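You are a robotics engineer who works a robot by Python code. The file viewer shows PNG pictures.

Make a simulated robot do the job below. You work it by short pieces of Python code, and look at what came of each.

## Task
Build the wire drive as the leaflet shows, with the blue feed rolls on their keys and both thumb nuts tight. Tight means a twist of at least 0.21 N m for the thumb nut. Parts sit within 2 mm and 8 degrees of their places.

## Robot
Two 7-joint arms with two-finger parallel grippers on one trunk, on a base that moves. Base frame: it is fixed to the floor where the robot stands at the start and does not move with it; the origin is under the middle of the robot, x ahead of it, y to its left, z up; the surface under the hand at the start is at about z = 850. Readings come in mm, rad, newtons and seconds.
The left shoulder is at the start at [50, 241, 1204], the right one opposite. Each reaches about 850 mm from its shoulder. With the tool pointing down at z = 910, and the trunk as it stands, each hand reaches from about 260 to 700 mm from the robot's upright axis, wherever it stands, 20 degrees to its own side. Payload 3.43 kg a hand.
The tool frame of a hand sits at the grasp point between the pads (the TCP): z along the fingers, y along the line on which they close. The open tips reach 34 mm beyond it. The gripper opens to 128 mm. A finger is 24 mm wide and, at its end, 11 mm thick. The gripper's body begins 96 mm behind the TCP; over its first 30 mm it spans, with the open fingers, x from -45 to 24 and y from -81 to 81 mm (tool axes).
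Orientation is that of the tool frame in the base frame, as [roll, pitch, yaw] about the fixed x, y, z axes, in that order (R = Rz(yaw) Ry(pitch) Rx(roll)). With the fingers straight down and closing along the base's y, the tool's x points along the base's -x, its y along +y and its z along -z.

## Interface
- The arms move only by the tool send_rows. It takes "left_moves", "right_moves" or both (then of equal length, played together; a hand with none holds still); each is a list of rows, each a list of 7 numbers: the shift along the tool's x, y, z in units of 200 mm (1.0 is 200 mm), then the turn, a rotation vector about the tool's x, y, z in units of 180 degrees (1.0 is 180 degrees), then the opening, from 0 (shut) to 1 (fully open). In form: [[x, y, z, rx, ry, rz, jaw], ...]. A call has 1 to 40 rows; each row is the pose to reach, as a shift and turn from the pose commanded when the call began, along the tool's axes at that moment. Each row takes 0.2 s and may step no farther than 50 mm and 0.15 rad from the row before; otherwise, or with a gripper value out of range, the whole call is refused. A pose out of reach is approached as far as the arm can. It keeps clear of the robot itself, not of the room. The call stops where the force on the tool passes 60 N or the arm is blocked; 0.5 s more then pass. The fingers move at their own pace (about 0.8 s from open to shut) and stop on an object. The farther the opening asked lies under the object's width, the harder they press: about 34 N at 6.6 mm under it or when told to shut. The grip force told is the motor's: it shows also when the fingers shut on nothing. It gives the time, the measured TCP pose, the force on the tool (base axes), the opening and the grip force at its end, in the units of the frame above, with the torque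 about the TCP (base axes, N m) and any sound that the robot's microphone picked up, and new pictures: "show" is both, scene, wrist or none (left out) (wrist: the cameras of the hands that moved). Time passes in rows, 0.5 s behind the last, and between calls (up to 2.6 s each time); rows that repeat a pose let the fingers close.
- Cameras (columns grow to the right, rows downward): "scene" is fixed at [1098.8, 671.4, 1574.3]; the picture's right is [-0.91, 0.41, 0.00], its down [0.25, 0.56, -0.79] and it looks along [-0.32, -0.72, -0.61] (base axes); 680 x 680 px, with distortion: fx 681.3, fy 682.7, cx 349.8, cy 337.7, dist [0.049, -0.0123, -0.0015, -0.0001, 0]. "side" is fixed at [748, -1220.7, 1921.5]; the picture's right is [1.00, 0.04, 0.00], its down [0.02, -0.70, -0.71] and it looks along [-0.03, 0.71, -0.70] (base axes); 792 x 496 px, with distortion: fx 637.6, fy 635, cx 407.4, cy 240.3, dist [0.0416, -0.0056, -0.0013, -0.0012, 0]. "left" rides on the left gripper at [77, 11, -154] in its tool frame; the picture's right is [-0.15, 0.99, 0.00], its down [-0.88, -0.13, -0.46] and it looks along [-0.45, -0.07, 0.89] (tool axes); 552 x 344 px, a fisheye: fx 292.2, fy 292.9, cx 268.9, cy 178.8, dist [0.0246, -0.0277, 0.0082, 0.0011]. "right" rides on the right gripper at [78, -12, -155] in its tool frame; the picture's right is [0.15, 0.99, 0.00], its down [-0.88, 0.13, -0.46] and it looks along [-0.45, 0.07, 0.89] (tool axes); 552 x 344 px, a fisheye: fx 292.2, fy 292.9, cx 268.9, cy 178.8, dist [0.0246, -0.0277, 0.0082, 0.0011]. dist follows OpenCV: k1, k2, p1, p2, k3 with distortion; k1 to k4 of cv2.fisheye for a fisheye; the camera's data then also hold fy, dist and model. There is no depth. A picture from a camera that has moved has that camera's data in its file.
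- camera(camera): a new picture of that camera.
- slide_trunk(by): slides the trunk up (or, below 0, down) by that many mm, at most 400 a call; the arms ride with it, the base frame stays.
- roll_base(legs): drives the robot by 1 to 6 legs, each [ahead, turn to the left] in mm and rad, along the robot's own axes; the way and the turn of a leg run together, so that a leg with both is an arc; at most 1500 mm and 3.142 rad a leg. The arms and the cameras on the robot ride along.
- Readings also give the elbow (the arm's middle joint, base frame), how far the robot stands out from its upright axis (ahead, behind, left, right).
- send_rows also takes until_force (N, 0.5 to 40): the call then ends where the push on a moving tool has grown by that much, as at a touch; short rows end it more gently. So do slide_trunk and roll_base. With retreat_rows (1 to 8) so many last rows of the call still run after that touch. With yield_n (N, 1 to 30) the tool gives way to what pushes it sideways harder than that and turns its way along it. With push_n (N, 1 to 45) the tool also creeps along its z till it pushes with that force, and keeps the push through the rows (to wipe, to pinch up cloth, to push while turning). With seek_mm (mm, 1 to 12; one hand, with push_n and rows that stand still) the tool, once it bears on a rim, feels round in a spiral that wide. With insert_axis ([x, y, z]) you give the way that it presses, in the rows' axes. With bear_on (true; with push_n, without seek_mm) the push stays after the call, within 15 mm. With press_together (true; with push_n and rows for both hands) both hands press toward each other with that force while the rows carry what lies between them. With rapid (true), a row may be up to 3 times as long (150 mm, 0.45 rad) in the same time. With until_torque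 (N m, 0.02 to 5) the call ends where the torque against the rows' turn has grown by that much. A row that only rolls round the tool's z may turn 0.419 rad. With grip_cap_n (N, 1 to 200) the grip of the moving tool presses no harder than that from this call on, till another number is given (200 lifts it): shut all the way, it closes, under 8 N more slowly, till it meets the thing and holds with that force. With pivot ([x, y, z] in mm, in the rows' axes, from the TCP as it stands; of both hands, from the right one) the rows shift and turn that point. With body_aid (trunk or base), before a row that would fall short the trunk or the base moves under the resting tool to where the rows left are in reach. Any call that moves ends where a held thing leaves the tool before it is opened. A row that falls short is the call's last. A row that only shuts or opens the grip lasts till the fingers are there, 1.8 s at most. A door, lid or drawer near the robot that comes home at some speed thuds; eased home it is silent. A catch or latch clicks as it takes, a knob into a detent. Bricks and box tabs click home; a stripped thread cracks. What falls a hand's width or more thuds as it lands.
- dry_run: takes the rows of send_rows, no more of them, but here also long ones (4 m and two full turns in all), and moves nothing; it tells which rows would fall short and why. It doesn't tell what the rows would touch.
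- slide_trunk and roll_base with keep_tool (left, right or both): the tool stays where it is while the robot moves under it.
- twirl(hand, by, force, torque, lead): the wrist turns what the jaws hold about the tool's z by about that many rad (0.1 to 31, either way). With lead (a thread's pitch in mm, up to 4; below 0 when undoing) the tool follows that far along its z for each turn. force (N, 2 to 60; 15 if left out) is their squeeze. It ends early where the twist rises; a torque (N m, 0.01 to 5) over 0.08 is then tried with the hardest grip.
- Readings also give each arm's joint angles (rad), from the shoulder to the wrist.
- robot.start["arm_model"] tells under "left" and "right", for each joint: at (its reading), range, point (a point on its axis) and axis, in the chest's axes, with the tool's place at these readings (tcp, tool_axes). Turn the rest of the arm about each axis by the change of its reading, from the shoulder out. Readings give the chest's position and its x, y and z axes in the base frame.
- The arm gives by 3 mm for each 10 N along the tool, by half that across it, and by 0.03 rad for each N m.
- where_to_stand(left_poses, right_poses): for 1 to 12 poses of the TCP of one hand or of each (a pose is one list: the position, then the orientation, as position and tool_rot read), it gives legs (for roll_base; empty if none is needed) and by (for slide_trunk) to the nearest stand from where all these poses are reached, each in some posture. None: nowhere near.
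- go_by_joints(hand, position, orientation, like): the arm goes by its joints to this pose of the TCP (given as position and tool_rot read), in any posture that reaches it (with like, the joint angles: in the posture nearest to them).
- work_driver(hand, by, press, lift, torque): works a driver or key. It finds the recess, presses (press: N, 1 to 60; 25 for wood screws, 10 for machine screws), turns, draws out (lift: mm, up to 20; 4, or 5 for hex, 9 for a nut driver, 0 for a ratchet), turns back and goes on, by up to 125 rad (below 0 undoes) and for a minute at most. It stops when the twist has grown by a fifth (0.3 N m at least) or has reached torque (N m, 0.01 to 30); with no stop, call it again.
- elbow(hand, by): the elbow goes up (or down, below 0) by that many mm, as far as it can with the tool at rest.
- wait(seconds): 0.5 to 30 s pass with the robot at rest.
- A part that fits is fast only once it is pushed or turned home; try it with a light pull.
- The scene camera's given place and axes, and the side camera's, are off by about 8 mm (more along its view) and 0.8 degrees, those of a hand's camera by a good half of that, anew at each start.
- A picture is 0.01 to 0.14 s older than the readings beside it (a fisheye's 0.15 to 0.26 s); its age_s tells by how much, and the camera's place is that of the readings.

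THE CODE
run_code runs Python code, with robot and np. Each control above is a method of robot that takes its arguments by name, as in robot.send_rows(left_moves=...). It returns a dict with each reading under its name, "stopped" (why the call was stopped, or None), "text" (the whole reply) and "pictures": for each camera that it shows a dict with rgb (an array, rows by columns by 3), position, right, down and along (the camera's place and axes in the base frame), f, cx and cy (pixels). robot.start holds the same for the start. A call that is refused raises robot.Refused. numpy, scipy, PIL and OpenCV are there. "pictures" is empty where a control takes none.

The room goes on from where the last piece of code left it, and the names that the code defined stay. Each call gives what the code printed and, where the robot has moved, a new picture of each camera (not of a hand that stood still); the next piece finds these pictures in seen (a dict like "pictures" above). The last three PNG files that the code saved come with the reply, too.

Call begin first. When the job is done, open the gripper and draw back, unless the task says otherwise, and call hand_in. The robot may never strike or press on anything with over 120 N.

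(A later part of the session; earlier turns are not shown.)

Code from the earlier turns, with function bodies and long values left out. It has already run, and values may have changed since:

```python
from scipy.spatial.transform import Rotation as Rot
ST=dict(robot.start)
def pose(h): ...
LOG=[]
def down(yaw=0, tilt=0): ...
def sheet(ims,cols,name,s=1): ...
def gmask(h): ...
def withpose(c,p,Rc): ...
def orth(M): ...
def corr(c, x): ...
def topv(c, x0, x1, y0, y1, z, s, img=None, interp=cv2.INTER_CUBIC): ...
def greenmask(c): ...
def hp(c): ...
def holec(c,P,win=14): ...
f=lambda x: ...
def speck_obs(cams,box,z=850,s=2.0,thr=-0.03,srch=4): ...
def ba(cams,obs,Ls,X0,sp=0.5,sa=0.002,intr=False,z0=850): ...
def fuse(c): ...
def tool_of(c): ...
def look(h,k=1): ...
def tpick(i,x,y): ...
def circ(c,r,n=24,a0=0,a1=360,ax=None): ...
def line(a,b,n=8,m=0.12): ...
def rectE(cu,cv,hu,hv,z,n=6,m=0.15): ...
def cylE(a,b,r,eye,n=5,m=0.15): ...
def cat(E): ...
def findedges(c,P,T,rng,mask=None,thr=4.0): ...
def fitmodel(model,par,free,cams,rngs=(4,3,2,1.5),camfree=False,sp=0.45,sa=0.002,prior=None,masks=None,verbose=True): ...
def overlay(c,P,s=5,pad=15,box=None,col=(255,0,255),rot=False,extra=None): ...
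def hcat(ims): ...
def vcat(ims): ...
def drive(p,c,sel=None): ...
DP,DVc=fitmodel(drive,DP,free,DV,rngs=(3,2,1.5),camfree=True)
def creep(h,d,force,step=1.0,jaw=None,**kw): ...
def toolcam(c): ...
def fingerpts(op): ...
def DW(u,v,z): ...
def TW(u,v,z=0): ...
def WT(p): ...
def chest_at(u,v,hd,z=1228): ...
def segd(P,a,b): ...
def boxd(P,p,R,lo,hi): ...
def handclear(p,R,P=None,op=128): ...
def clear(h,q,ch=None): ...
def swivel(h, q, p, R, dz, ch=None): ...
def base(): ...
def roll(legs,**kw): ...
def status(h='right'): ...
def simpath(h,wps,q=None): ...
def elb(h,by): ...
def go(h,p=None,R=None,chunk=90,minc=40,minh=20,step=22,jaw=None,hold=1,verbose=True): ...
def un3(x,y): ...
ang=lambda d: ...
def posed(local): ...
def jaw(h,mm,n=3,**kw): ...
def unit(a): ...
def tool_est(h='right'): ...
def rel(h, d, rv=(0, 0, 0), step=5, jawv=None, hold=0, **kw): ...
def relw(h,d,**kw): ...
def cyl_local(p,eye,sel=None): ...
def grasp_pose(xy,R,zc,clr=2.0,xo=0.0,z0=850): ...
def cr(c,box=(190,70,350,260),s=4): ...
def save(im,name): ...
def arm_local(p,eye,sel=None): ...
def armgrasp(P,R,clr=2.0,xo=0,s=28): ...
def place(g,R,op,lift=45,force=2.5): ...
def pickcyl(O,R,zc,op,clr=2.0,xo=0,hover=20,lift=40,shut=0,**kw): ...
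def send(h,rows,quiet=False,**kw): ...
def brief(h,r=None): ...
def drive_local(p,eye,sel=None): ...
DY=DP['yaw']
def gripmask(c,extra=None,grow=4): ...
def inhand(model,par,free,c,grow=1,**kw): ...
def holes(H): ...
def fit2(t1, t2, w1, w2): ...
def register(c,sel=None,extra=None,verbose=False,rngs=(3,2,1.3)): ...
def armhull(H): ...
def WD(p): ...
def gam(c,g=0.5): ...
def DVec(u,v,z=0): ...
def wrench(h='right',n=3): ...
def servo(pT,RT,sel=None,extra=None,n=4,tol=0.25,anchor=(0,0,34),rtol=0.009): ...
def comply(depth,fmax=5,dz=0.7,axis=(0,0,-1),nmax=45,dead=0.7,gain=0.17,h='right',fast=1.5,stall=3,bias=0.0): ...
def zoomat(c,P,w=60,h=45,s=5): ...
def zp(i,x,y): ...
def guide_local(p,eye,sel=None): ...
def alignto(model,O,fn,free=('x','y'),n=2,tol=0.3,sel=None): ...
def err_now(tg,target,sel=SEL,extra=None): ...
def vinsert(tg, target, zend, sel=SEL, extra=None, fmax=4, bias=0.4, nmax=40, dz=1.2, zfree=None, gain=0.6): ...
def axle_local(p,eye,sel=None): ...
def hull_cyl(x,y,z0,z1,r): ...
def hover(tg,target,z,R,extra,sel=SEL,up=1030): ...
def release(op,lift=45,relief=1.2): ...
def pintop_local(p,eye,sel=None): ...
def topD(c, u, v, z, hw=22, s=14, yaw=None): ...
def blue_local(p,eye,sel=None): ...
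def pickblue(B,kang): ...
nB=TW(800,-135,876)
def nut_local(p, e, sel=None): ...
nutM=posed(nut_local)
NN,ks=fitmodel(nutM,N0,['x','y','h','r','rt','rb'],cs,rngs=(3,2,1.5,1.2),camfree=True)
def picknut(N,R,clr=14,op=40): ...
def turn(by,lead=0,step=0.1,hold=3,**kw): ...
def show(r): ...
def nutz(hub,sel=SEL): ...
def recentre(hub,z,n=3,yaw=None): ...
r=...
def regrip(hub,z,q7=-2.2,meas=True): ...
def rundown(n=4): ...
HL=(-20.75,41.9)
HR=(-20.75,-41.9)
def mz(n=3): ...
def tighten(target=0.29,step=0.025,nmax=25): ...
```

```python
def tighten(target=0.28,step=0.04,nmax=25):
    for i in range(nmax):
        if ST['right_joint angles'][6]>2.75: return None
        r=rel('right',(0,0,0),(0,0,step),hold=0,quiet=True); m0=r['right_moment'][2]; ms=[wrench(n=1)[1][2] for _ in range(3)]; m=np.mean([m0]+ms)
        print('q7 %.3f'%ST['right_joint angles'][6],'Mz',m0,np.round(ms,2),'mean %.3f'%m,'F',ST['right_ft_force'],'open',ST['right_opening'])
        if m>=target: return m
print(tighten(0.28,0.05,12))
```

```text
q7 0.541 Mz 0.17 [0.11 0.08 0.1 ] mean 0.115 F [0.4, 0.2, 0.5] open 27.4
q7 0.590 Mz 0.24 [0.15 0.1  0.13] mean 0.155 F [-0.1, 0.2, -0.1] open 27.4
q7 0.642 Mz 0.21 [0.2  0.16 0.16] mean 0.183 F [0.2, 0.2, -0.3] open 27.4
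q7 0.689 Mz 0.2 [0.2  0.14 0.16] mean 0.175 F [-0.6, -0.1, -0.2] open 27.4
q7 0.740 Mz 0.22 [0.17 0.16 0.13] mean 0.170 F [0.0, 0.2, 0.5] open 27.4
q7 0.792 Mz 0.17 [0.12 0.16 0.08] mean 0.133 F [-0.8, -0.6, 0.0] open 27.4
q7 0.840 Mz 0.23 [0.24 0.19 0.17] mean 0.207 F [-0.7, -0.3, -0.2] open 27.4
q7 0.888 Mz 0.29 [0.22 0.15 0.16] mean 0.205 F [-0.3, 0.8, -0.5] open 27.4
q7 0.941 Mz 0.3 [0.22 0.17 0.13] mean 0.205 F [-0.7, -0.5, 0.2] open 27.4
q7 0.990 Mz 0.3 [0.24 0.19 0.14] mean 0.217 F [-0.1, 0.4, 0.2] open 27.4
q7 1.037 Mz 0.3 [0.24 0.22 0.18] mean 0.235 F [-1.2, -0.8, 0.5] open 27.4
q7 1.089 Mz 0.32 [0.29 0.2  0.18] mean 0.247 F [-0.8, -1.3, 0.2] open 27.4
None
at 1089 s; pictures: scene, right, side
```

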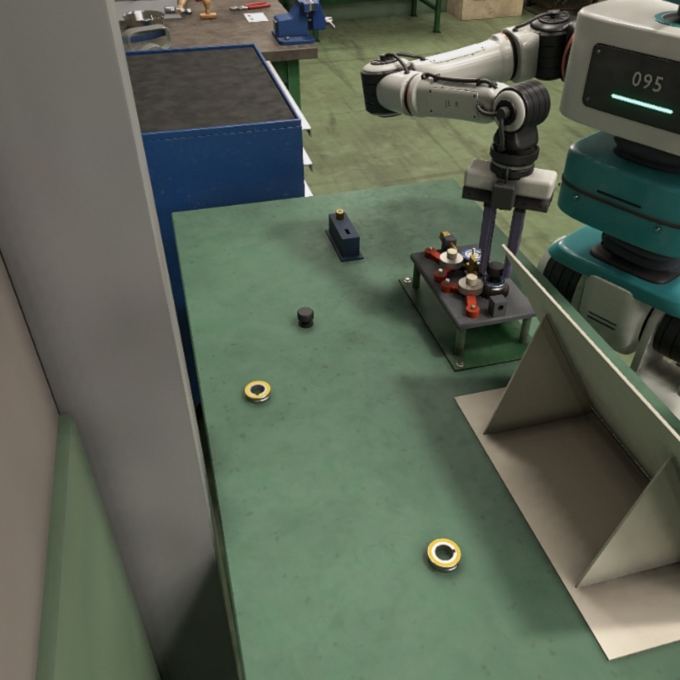

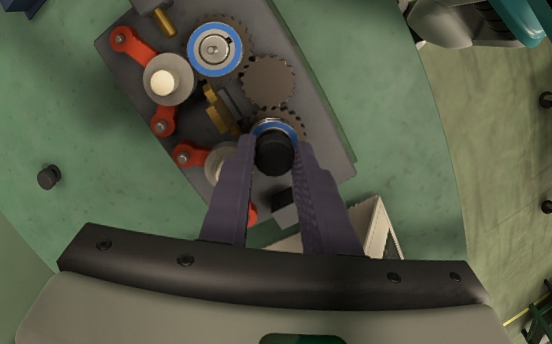

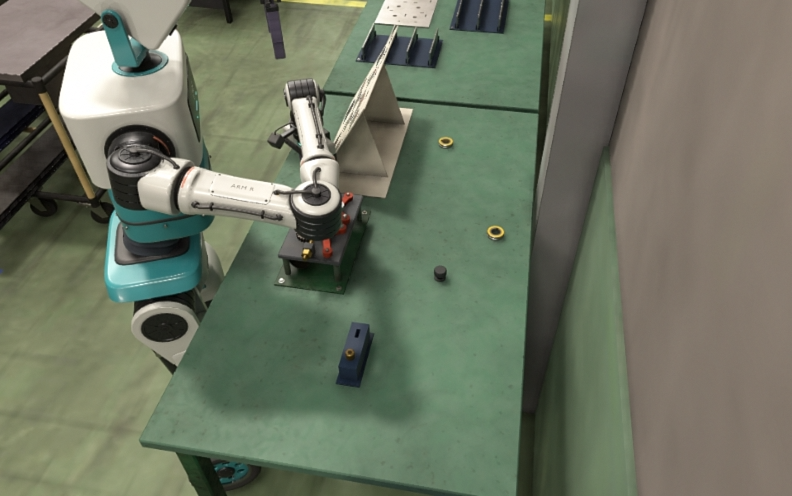

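```python
print(tighten(0.29,0.05,4))
rel('right',(0,0,0),(0,0,-0.004),hold=2,quiet=True)
jaw('right',37,4,quiet=True)
P,k=nutz(HL); print(wrench())
r=relw('right',(0,0,45),step=4,until_force=5,quiet=True); assert not r['stopped']
save(overlay(k,nutM(P,k)[0],8,pad=40),'a.png')
print([l for t in LOG[-120:] for l in t.split('\n') if 'sound' in l or 'hear' in l])
```

```text
q7 1.136 Mz 0.33 [0.3  0.19 0.26] mean 0.270 F [-0.6, -0.5, -0.4] open 27.4
q7 1.190 Mz 0.32 [0.28 0.22 0.16] mean 0.245 F [-0.6, 0.4, -0.7] open 27.4
q7 1.237 Mz 0.36 [0.28 0.19 0.25] mean 0.270 F [0.0, -0.4, -0.5] open 27.4
q7 1.293 Mz 0.35 [0.26 0.26 0.22] mean 0.273 F [-0.2, -0.2, -0.4] open 27.4
None
z=947.61(0.27) | n 36 med|r| 0.24
tool [-20.12   41.985 997.927] tilt [0.002 0.002]
(array([ 0.  ,  0.39, -0.37]), array([ 0.  ,  0.  , -0.01]))
[]
at 1101 s; pictures: scene, right, side, a.png
```

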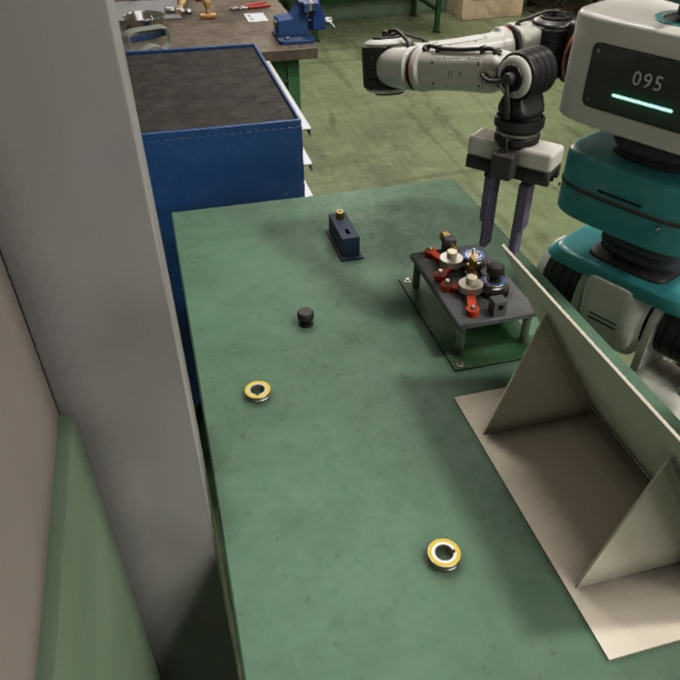

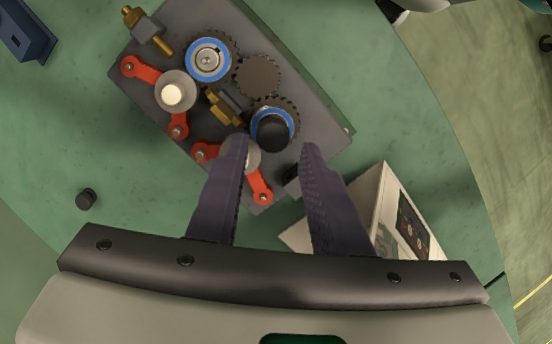

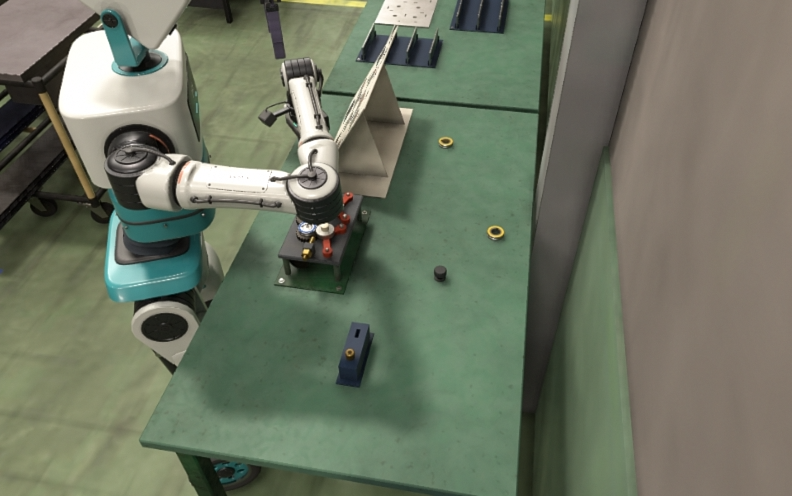

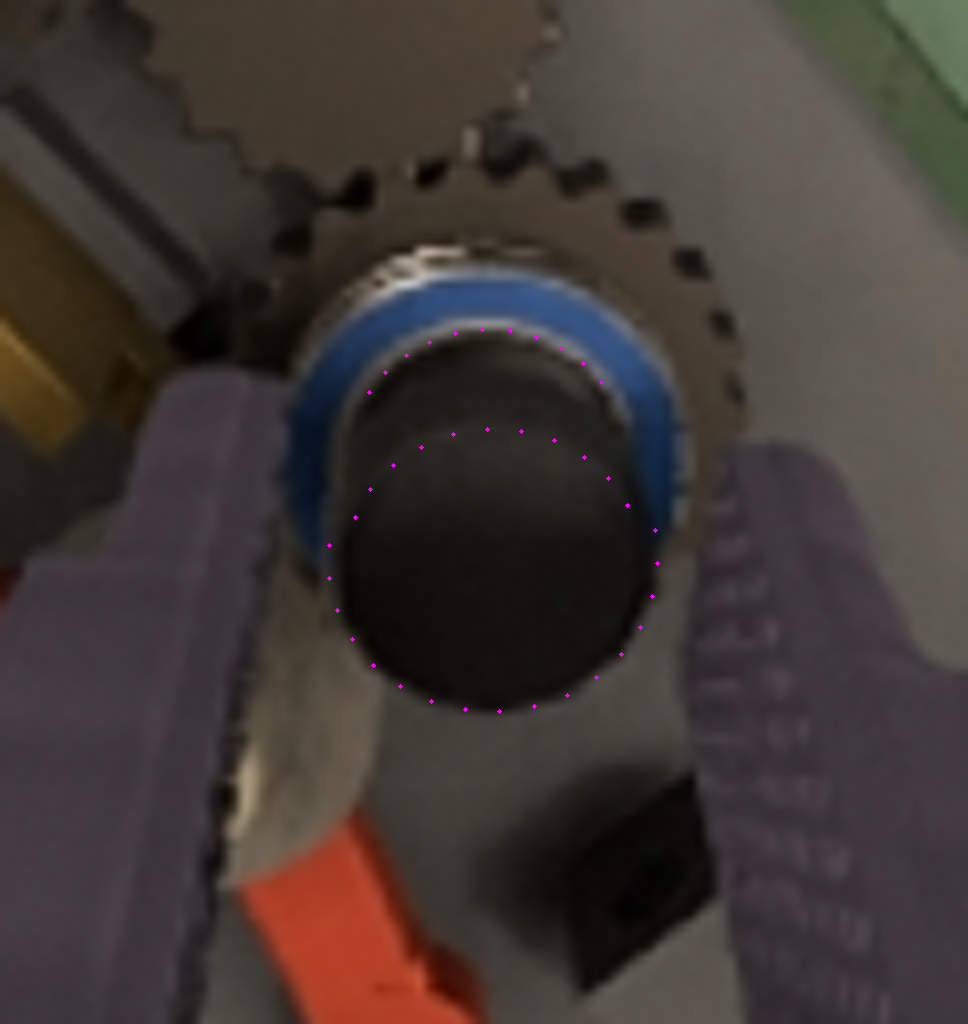

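```python
R=down(DY,0)
go('right',pose('right')[0]*[1,1,0]+[0,0,1055],R,verbose=False)
go('right',np.r_[nB[:2],1050],R,jaw=44/128,verbose=False)
go('right',np.r_[nB[:2],950],R,hold=3)
c=look('right'); c['mask']=gripmask(c,grow=1)
N2,_=fitmodel(nutM,dict(NN,x=nB[0],y=nB[1]),['x','y'],[c],rngs=(8,6,4,3,2,1.5)); print(WT(np.array([N2['x'],N2['y'],850])))
save(overlay(c,nutM(N2,c)[0],8),'b.png')
assert np.hypot(N2['x']-nB[0],N2['y']-nB[1])<6
QB,zgB,g1,g2=picknut(N2,R)
```

```text
right p [ 773.2 -247.4  950.1] z [-0.     0.006 -1.   ] yaw -8.6 F [0.3, 0.12, -0.05] M [-0.03, 0.05, 0.01] open 44.3 gf 0.0 
  q [ 1.447  0.607 -1.463  1.096  1.466 -1.555  0.929] m 0.45 elbow [ 602. -361. 1190.] clear [431. 287. 249.] tcp(T) [ 800.4 -135.9  950.1] chest z 1222.3
x=775.86(0.13) y=-245.32(0.12) | n 39 med|r| 0.12
[ 802.696 -133.498  850.   ]
x=774.29(0.11) y=-244.93(0.12) | n 39 med|r| 0.16
corr [ -2.134   0.99  -17.056] tilt [-0.     0.005]
x=774.23(0.11) y=-244.08(0.13) | n 37 med|r| 0.23
corr [-0.348 -0.585 -0.062] tilt [-0.002  0.007]
x=774.21(0.11) y=-244.62(0.12) | n 38 med|r| 0.15
corr [0.37  0.25  0.256] tilt [-0.001  0.005]
x=773.82(0.11) y=-244.42(0.12) | n 38 med|r| 0.17
corr [ 0.694  0.215 -1.248] tilt [-0.001  0.007]
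right p [ 774.4 -243.6  897.7] z [-0.002  0.007 -1.   ] yaw -8.0 F [0.03, 0.19, -0.03] M [0.0, -0.02, 0.01] open 27.4 gf 34.5 
right p [ 775.3 -243.3  938.3] z [-0.002  0.007 -1.   ] yaw -8.0 F [-0.2, -0.06, -0.15] M [0.02, -0.02, 0.02] open 27.4 gf 34.0 
x=-0.14(0.11) y=0.11(0.18) | n 29 med|r| 0.20
at 1118 s; pictures: scene, right, side, b.png, a.png
```

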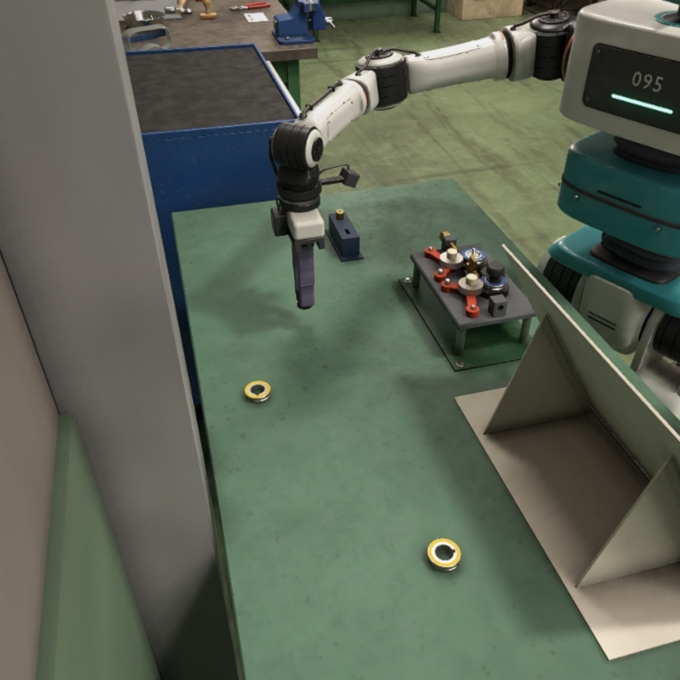

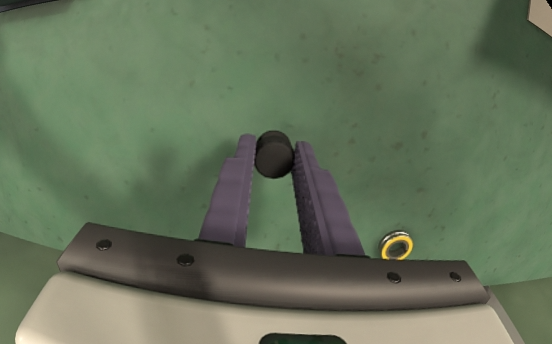

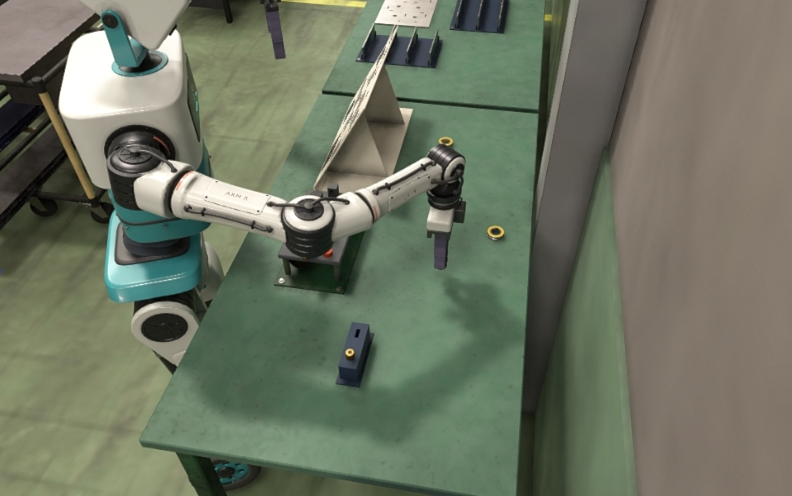

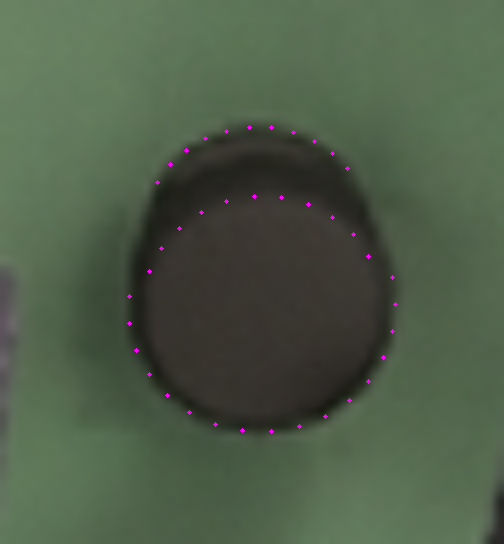

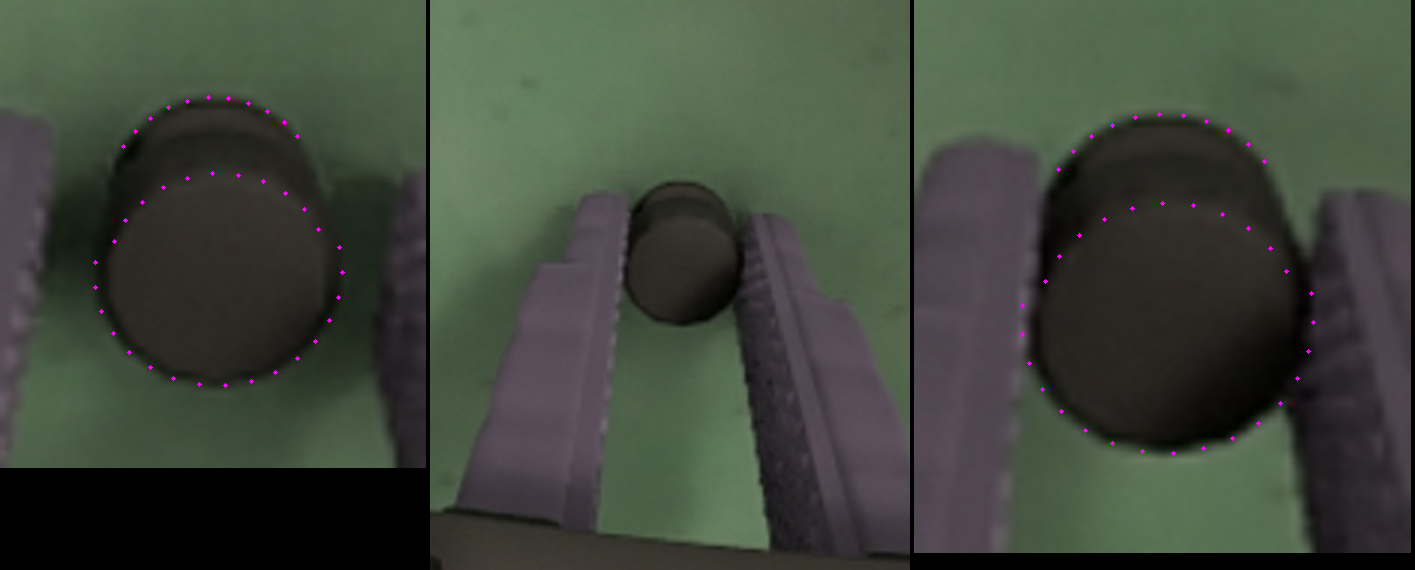

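```python
if 'drive0' not in globals(): drive0=drive
NUTZ={'nutL':(HL,947.7),'nutR':(HR,947.7)}
def drive(p,c,sel=None):
    P,T=drive0(p,c,None if sel is None else [s for s in sel if s not in NUTZ])
    for s in (sel or []):
        if s in NUTZ:
            o=DW(*NUTZ[s][0],NUTZ[s][1]); a,b=nutM(dict(NN,x=o[0],y=o[1],z=o[2]),c); P=np.vstack([P,a]); T=np.vstack([T,b])
    return P,T
SEL2=['plate','blk','nutL','hubR']
tg=np.array([QB['x'],QB['y'],QB['z']]); exN=hull_cyl(tg[0],tg[1],tg[2]-27,tg[2]+0.5,15); print(tg)
k=hover(tg,HR,968,R,exN,sel=SEL2,up=1055); status()
save(overlay(k,drive(DP,k,SEL2)[0],4),'a.png')
```

```text
[-0.143  0.111 47.465]
  servo err [1.224 0.616 0.677] rot(mrad) [-0.158 -0.837  1.547] reg [-0.703  0.376 -0.53 ]
  servo err [-0.508  0.193  0.729] rot(mrad) [-1.854  0.425  1.41 ] reg [-0.685  0.022 -0.226]
  servo err [-0.473  0.193  0.042] rot(mrad) [-0.104 -0.142  1.683] reg [-0.882  0.726  0.044]
  q [ 1.436  0.733 -1.323  2.276  1.597 -1.758  1.97 ] m 0.24 elbow [ 597. -400. 1200.] clear [460. 245. 156.] tcp(T) [ 499.1 -123.8 1015.2] chest z 1224.1
at 1127 s; pictures: scene, right, side, a.png
```

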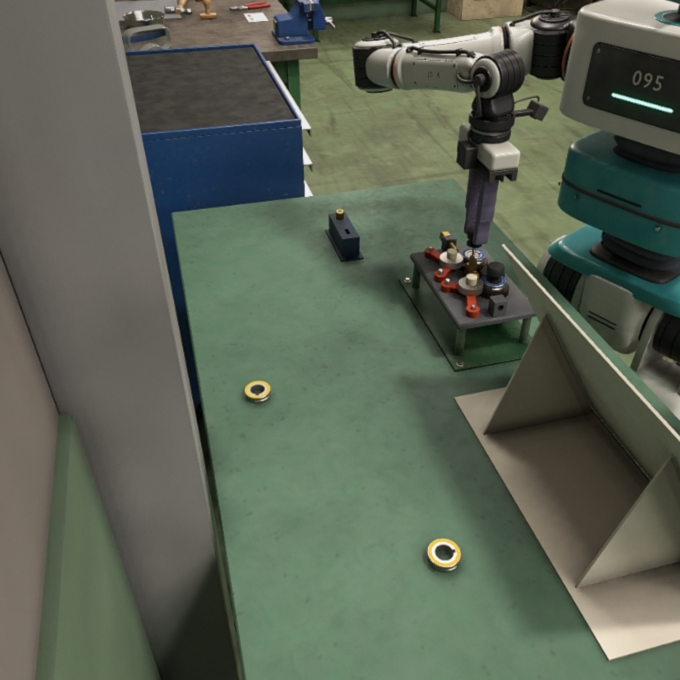

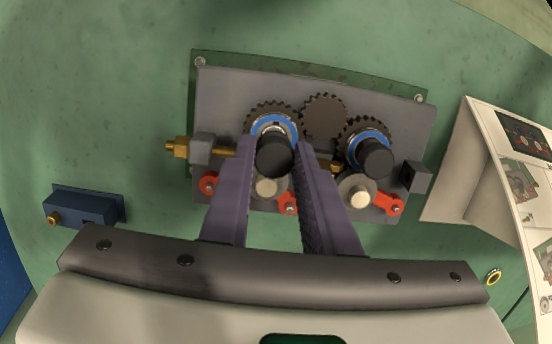

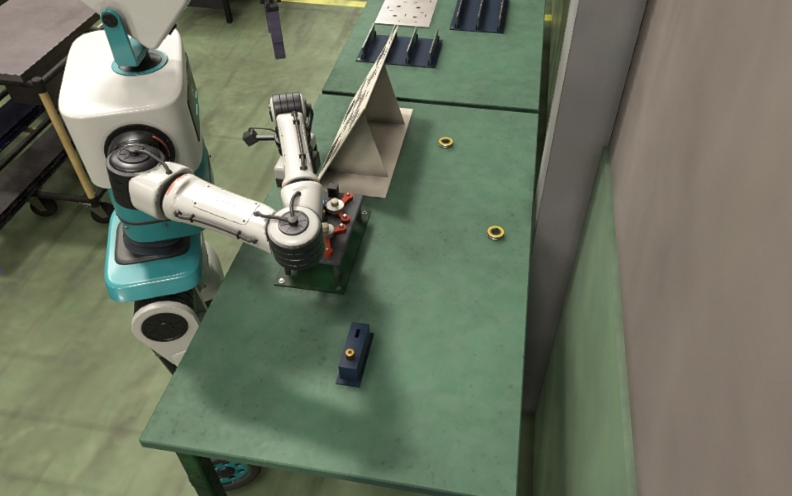

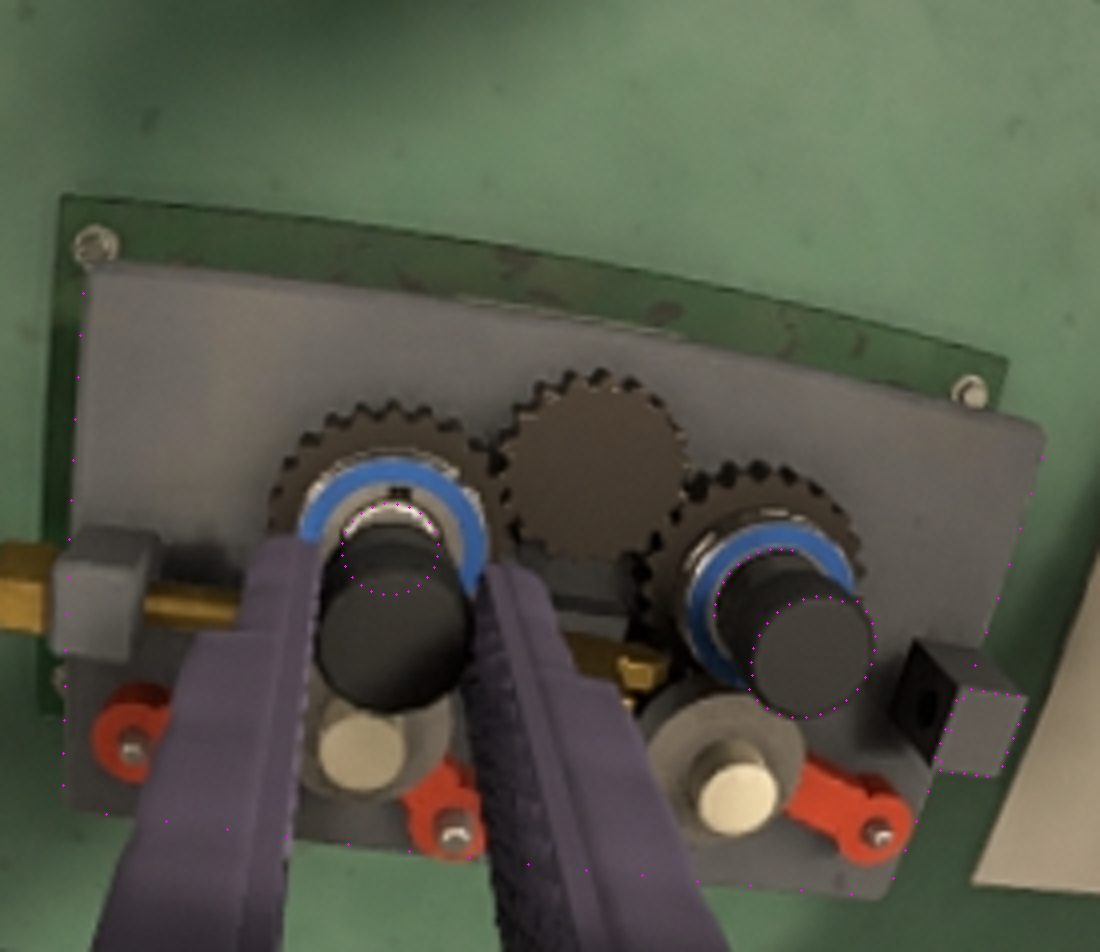

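```python
SEL2=['plate','blk','nutL']
res=vinsert(tg,HR,947,sel=SEL2,extra=exN,fmax=4,zfree=959,bias=0.2); print(res)
e=err_now(tg,(*HR,0),SEL2,exN)[0]; print(e)
if res=='force' and e[2]<954.6:
    r=turn(0.75,1.5,until_torque=0.1); print(err_now(tg,(*HR,0),SEL2,exN)[0])
c=look('right'); save(cr(c,(160,80,370,230),6),'a.png')
```

```text
0 off  0.41 -0.14 z 967.9  push 0.2 side 0.1 -0.2 M [ 0.   -0.01 -0.03]
   1 off -0.60  0.35 z 966.8  push 0.3 side -0.1 0.0 M [-0.02  0.01 -0.01]
   2 off -0.92  0.05 z 965.9  push -0.1 side -0.0 -0.3 M [-0.03 -0.01 -0.02]
   3 off -0.25 -0.04 z 964.2  push 0.3 side -0.0 0.0 M [-0.02  0.   -0.01]
   4 off -0.30 -0.07 z 963.3  push -0.1 side 0.0 0.2 M [-0.03  0.01 -0.01]
   5 off  0.62 -0.31 z 962.1  push -0.1 side 0.0 0.1 M [ 0.01  0.02 -0.01]
   6 off  0.74 -0.42 z 960.9  push -0.1 side -0.1 0.3 M [-0.01  0.   -0.01]
   7 off -0.30  0.09 z 960.1  push 0.1 side 0.1 0.1 M [-0.01  0.01 -0.01]
   8 off -0.22 -0.03 z 958.4  push 0.2 side 0.0 -0.1 M [-0.01  0.    0.  ]
   9 off -0.37 -0.14 z 957.6  push 0.0 side -0.1 0.3 M [0.   0.02 0.01]
  10 off -0.33 -0.10 z 956.3  push 0.1 side -0.3 0.2 M [-0.03  0.03  0.  ]
  11 off -0.35 -0.22 z 955.1  push -0.1 side -0.0 0.2 M [ 0.03 -0.04  0.01]
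  12 off -0.03 -0.11 z 953.6  push 0.2 side -0.4 0.2 M [0.   0.03 0.  ]
  13 off -0.23  0.51 z 953.0  push 0.5 side 0.1 -0.5 M [ 0.02 -0.02  0.02]
  14 off  0.04  0.19 z 951.7  push 1.0 side -0.3 -1.2 M [-0.04  0.02  0.  ]
  15 off  0.03  0.16 z 951.7  push 2.9 side 0.0 -1.1 M [0.01 0.06 0.  ]
  16 off  0.05  0.15 z 951.7  push 5.1 side -0.1 -1.0 M [-0.06  0.03  0.  ]
  17 off  0.08  0.16 z 951.7  push 5.0 side 0.2 -1.2 M [-0.01  0.07  0.01]
  18 off  0.08  0.15 z 951.7  push 5.2 side -0.0 -1.1 M [-0.06  0.01 -0.03]
  19 off  0.07  0.17 z 951.7  push 5.1 side -0.2 -1.4 M [-0.05  0.04 -0.01]
force
[  0.065   0.173 951.699]
turn 0.75 q7 2.72 z 999.8 F [0.6 0.6 3.9] M [-0.04, 0.08, 0.04] open 27.4 stopped None
[ -0.163   0.145 952.093]
at 1151 s; pictures: scene, right, side, a.png
```

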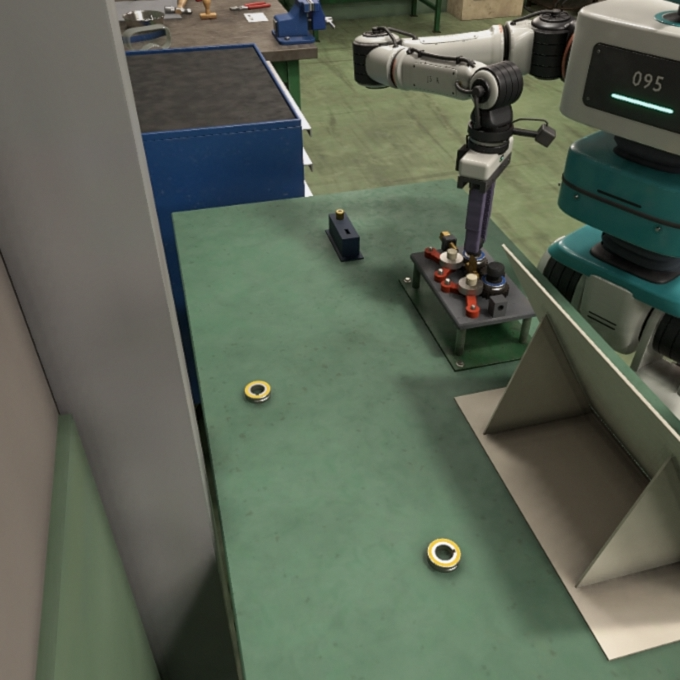

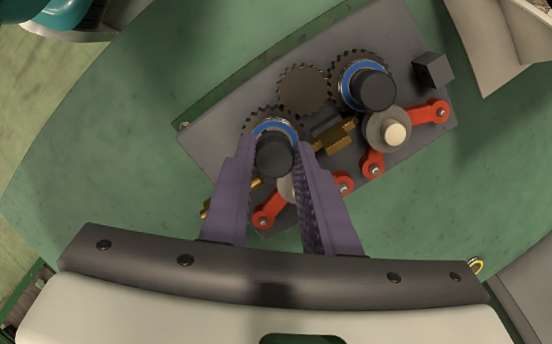

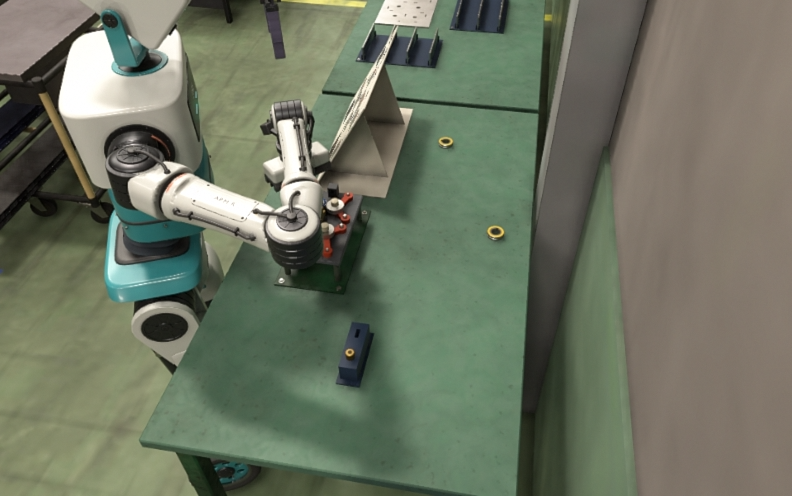

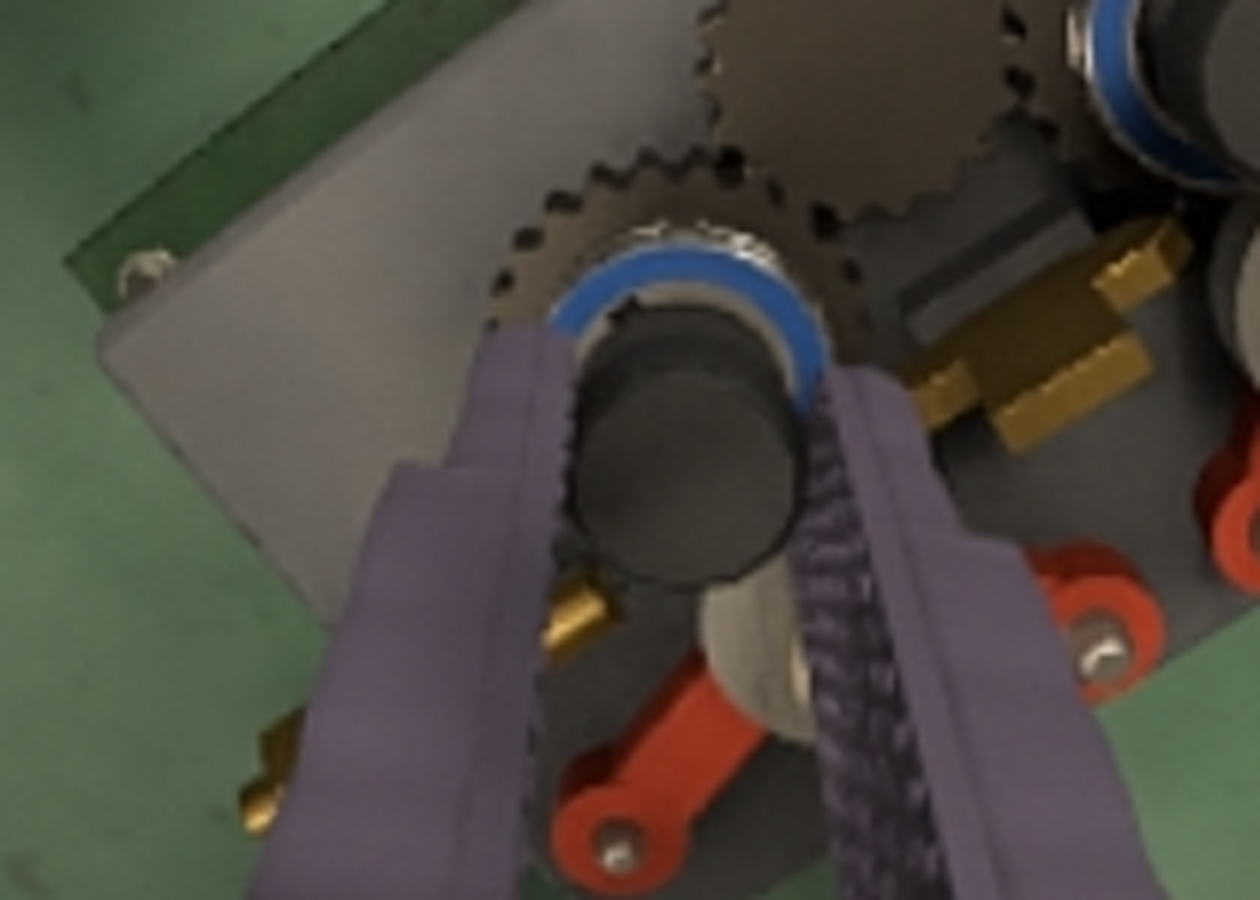

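```python
def nutz(hub,sel=None):
    c=look('right'); k=register(c,SEL2,hull_cyl(0,0,15,52,16)); o=DW(*hub,950); k['mask']=gripmask(k,grow=1)
    P,_=fitmodel(nutM,dict(NN,x=o[0],y=o[1],z=950),['z'],[k],rngs=(4,3,2,1.5)); print('tool',WD(tool_of(k)[0]),'tilt',tool_of(k)[1][:2,2]); return P,k
def recentre(hub,z,n=2,yaw=None):
    Rc=pose('right')[1]; yaw=np.degrees(np.arctan2(-Rc[1,0],-Rc[0,0])) if yaw is None else yaw; Rt=down(yaw,0)
    assert np.linalg.norm(Rot.from_matrix(Rc.T@Rt).as_rotvec())<0.1
    return servo(DW(*hub,z),Rt,sel=SEL2,extra=hull_cyl(0,0,15,52,16),n=n,tol=0.5,rtol=0.005,anchor=(0,0,30))
relw('right',(0,0,0.7),step=1,hold=2,quiet=True)
done=False
for i,z in enumerate([999.8,998.7]):
    regrip(HR,z,q7=-2.4)
    relw('right',(0,0,-0.7),step=1,hold=1,quiet=True)
    done=rundown(); status()
    if done: break
print(done)
```

```text
z=951.39(0.29) | n 36 med|r| 0.18
tool [-21.557 -42.885 998.901] tilt [0.    0.001]
turn -5.12 q7 -2.40 z 998.9 F [ 0.2 -0.1 -0. ] M [-0.02, 0.0, -0.03] open 36.4 stopped None
  servo err [0.249 0.93  1.058] rot(mrad) [-0.028 -0.063  0.59 ] reg [-0.271  0.497 -0.265]
  servo err [-0.116  0.168  0.191] rot(mrad) [-0.908 -2.752 -2.833] reg [-0.005  0.885 -0.364]
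shut (array([ 0.9 , -0.28,  0.  ]), array([ 0.  , -0.01,  0.  ])) 27.1
turn 1.40 q7 -1.00 z 999.7 F [-0.1 -0.2  3.4] M [-0.01, 0.01, 0.03] open 27.1 stopped None
turn 1.40 q7 0.40 z 999.5 F [ 0.4 -0.6  2.6] M [0.01, 0.0, 0.03] open 27.1 stopped None
turn 1.40 q7 1.79 z 998.8 F [-0.3 -0.1  3.8] M [-0.04, 0.0, 0.0] open 27.1 stopped None
turn 0.91 q7 2.70 z 998.7 F [-0.3 -0.5  4.5] M [-0.03, 0.08, 0.02] open 27.1 stopped None
  q [ 1.429  0.747 -1.401  2.279  1.539 -1.693  2.702] m 0.23 elbow [ 595. -408. 1197.] clear [464. 238. 168.] tcp(T) [ 499.7 -122.6  998.7] chest z 1229.6
z=950.50(0.34) | n 36 med|r| 0.36
tool [-20.645 -42.059 998.031] tilt [-0.002  0.003]
turn -5.10 q7 -2.40 z 997.8 F [-0.1  0.2  0.1] M [0.01, -0.01, 0.02] open 36.3 stopped None
  servo err [-0.203 -0.236  1.54 ] rot(mrad) [-0.979  4.015 -0.163] reg [-0.46  -0.537  0.268]
  servo err [-0.297 -0.175 -0.062] rot(mrad) [ 0.037  2.172 -3.614] reg [-0.367  0.259 -0.334]
shut (array([ 0.42, -0.04,  0.21]), array([ 0.  , -0.01,  0.04])) 27.5
turn 1.40 q7 -1.01 z 999.6 F [-0.5  0.2 -0.1] M [0.01, -0.05, 0.0] open 27.5 stopped None
turn 1.40 q7 0.40 z 999.3 F [-0.2 -0.   3.1] M [-0.02, 0.02, 0.02] open 27.5 stopped None
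turn 1.40 q7 1.80 z 999.3 F [0.  0.  0.1] M [-0.01, 0.01, 0.07] open 27.5 stopped None
turn 0.90 q7 2.70 z 999.2 F [-0.1 -0.4  2.6] M [0.01, 0.05, 0.05] open 27.5 stopped None
  q [ 1.442  0.745 -1.403  2.279  1.552 -1.693  2.7  ] m 0.23 elbow [ 595. -404. 1201.] clear [462. 236. 167.] tcp(T) [ 499.6 -122.2  999.2] chest z 1225.5
False
at 1230 s; pictures: scene, side
```

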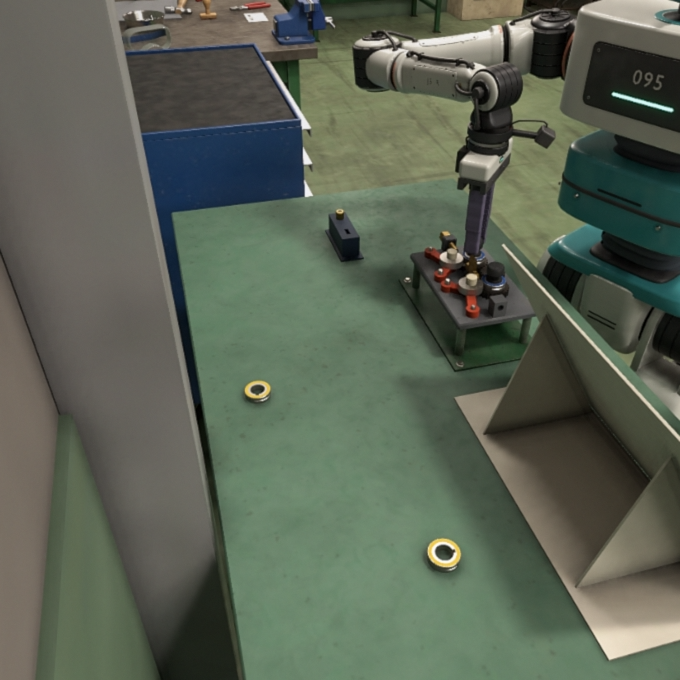

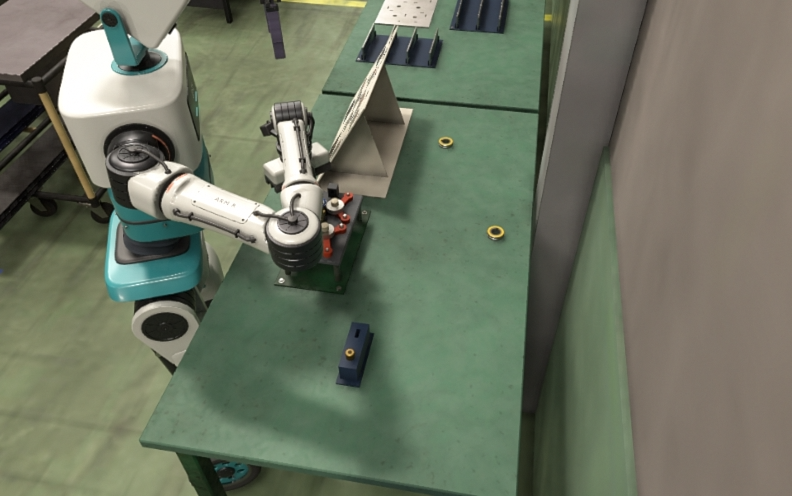

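```python
for i,z in enumerate([998.0,997.7,997.5]):
    regrip(HR,z,q7=-2.4)
    done=rundown(); status()
    if done: break
print(done)
```

```text
z=949.85(0.31) | n 35 med|r| 0.24
tool [-21.088 -41.932 996.585] tilt [0. 0.]
turn -5.10 q7 -2.40 z 996.8 F [0.  0.2 0.3] M [-0.01, -0.01, 0.02] open 36.0 stopped None
  servo err [0.221 0.69  1.256] rot(mrad) [-2.185  2.226  0.51 ] reg [ 0.231  0.565 -0.241]
  servo err [-0.312 -0.912  0.132] rot(mrad) [-3.799  2.555 -1.296] reg [-0.557  0.995 -0.   ]
  servo err [0.234 0.884 0.043] rot(mrad) [-3.201  1.56  -1.999] reg [ 0.309  0.578 -0.258]
shut (array([ 1.12, -0.67, -0.07]), array([-0.02, -0.04,  0.01])) 27.6
turn 1.40 q7 -1.00 z 998.7 F [-0.2  0.2 -0.5] M [-0.02, 0.01, 0.0] open 27.6 stopped None
turn 1.40 q7 0.40 z 998.5 F [1.1 2.3 0.1] M [0.19, -0.07, 0.01] open 27.6 stopped None
turn 1.40 q7 1.81 z 997.6 F [ 2.1  1.7 -0. ] M [-0.18, -0.16, 0.03] open 27.6 stopped None
turn 0.89 q7 2.70 z 997.4 F [ 2.  -0.8 -0. ] M [0.02, 0.07, 0.0] open 27.6 stopped None
  q [ 1.428  0.742 -1.395  2.281  1.539 -1.703  2.7  ] m 0.23 elbow [ 593. -404. 1196.] clear [462. 236. 167.] tcp(T) [ 499.5 -123.   997.4] chest z 1227.0
z=948.94(0.31) | n 36 med|r| 0.23
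tool [-21.757 -41.852 996.972] tilt [ 0.001 -0.   ]
turn -5.10 q7 -2.41 z 997.4 F [0.  0.2 0. ] M [0.01, -0.01, 0.01] open 36.3 stopped None
  servo err [-0.07  -0.041  0.072] rot(mrad) [-0.413 -3.452  0.681] reg [0.35  1.093 0.123]
shut (array([ 2.19, -1.41,  0.02]), array([-0.05, -0.07, -0.02])) 27.4
turn 1.40 q7 -1.00 z 997.4 F [0.  0.2 0.1] M [-0.05, -0.03, 0.02] open 27.4 stopped None
turn 1.40 q7 0.39 z 997.1 F [1.4 3.  0.2] M [-0.04, -0.01, 0.04] open 27.4 stopped None
turn 1.40 q7 1.79 z 996.6 F [ 2.3 -0.4  0.2] M [0.0, -0.02, 0.01] open 27.4 stopped None
turn 0.91 q7 2.71 z 996.5 F [ 2.6 -0.4  0.6] M [0.01, 0.0, 0.0] open 27.4 stopped None
  q [ 1.466  0.749 -1.435  2.283  1.553 -1.672  2.705] m 0.23 elbow [ 593. -405. 1202.] clear [463. 235. 166.] tcp(T) [ 499.8 -123.4  996.5] chest z 1225.0
z=948.02(0.33) | n 34 med|r| 0.24
tool [-21.867 -42.076 995.656] tilt [0.001 0.002]
turn -5.10 q7 -2.40 z 996.1 F [-0.  -0.1  0.4] M [-0.01, 0.02, 0.02] open 36.2 stopped None
  servo err [-0.054  0.186  1.613] rot(mrad) [ 2.465  0.715 -0.2  ] reg [-0.386  0.376 -0.002]
  servo err [0.399 0.186 0.378] rot(mrad) [ 2.14   0.785 -4.445] reg [-0.003  0.642  0.089]
shut (array([ 0.11,  0.09, -0.05]), array([-0.03, -0.04, -0.01])) 27.4
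turn 1.40 q7 -1.01 z 996.9 F [ 0.1  0.2 -0.2] M [0.01, -0.03, 0.02] open 27.4 stopped None
turn 1.40 q7 0.39 z 997.4 F [ 0.3  2.8 -6.6] M [0.22, -0.15, 0.04] open 27.4 stopped None
right p [ 476.8 -192.7  997.3] z [-0.     0.005 -1.   ] yaw 23.6 F [-0.2, -0.4, -0.1] M [0.07, 0.02, -0.04] open 27.4 gf 33.9 STOP: stopped in row 26 (right hand): the torque grew by the amount asked
turn 1.40 q7 1.40 z 997.3 F [-0.2 -0.4 -0.1] M [0.07, 0.02, -0.04] open 27.4 stopped stopped in row 26 (right hand): the torque grew by the amount asked; the commanded pose is now the measured one
time: 1338.6
right_position: [476.8, -192.7, 997.3]
right_tool_rot: [3.137, 0.002, -2.73]
right_ft_force: [-0.2, -0.4, -0.1]
right_moment: [0.07, 0.02, -0.04]
right_opening: 27.4
right_gripper_force: 33.9
right_joint angles: [1.408, 0.749, -1.384, 2.281, 1.529, -1.7, 1.403]
right joints allow a turn about the tool's z of: [1.571, -4.363]
stopped in row 26 (right hand): the torque grew by the amount asked; the commanded pose is now the measured one
  q [ 1.408  0.749 -1.384  2.281  1.529 -1.7    1.403] m 0.23 elbow [ 594. -406. 1194.] clear [463. 237. 163.] tcp(T) [ 499.2 -123.6  997.3] chest z 1228.6
True
at 1339 s; pictures: scene, right, side
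```

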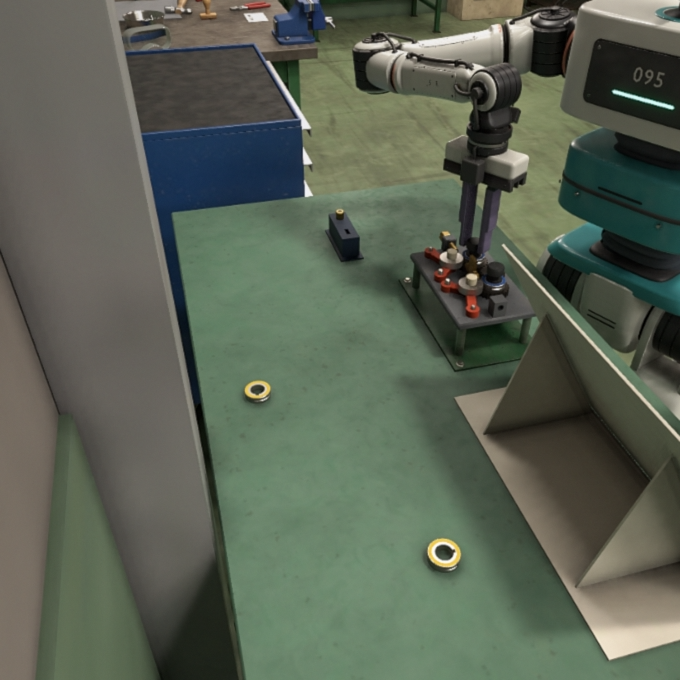

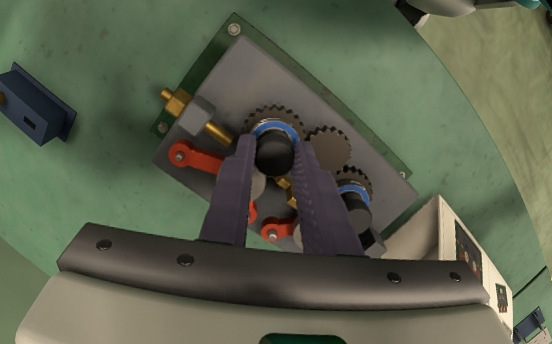

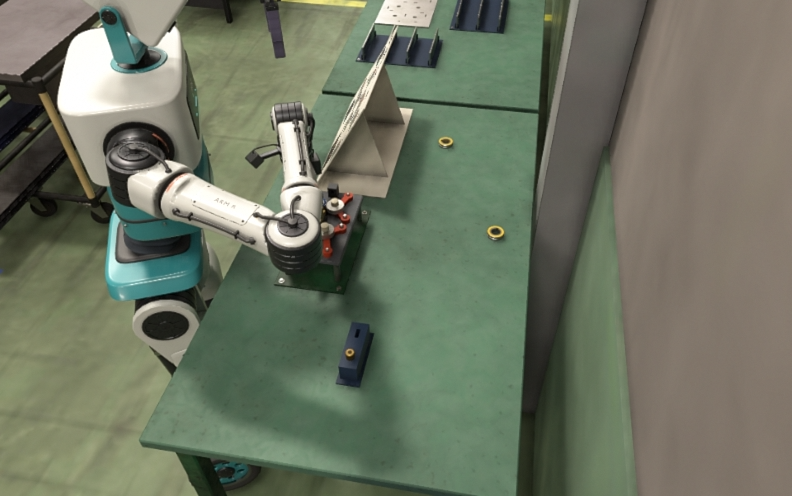

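```python
print(tighten(0.272,0.06,21))
```

```text
q7 1.454 Mz 0.15 [0.14 0.1  0.08] mean 0.118 F [-0.1, 0.3, 0.1] open 27.4
q7 1.517 Mz 0.18 [0.12 0.11 0.07] mean 0.120 F [0.2, 0.2, -0.1] open 27.4
q7 1.578 Mz 0.2 [0.14 0.12 0.09] mean 0.138 F [-0.6, -0.2, -0.2] open 27.4
q7 1.632 Mz 0.19 [0.15 0.14 0.1 ] mean 0.145 F [0.9, -0.6, 0.6] open 27.4
q7 1.693 Mz 0.22 [0.15 0.17 0.12] mean 0.165 F [0.6, -0.5, -0.1] open 27.4
q7 1.754 Mz 0.24 [0.18 0.15 0.13] mean 0.175 F [0.7, -0.2, -0.1] open 27.4
q7 1.815 Mz 0.24 [0.21 0.16 0.13] mean 0.185 F [-0.4, -0.3, 0.6] open 27.4
q7 1.873 Mz 0.26 [0.17 0.16 0.12] mean 0.178 F [0.0, -0.4, 0.1] open 27.4
q7 1.932 Mz 0.27 [0.23 0.16 0.14] mean 0.200 F [-0.1, -0.7, -0.1] open 27.4
q7 1.991 Mz 0.28 [0.23 0.28 0.2 ] mean 0.247 F [0.0, -0.7, -0.8] open 27.4
q7 2.058 Mz 0.28 [0.24 0.17 0.17] mean 0.215 F [0.5, -0.1, 0.4] open 27.4
q7 2.115 Mz 0.34 [0.24 0.19 0.17] mean 0.235 F [0.3, -0.2, -0.1] open 27.4
q7 2.171 Mz 0.35 [0.24 0.21 0.17] mean 0.242 F [-0.1, -1.9, 0.3] open 27.4
q7 2.236 Mz 0.31 [0.27 0.24 0.18] mean 0.250 F [0.3, -1.2, 0.9] open 27.4
q7 2.292 Mz 0.35 [0.28 0.21 0.23] mean 0.268 F [-0.7, 0.7, 0.4] open 27.4
q7 2.353 Mz 0.4 [0.33 0.26 0.22] mean 0.302 F [0.6, 0.5, 0.5] open 27.4
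0.3025
at 1361 s; pictures: scene, right, side
```

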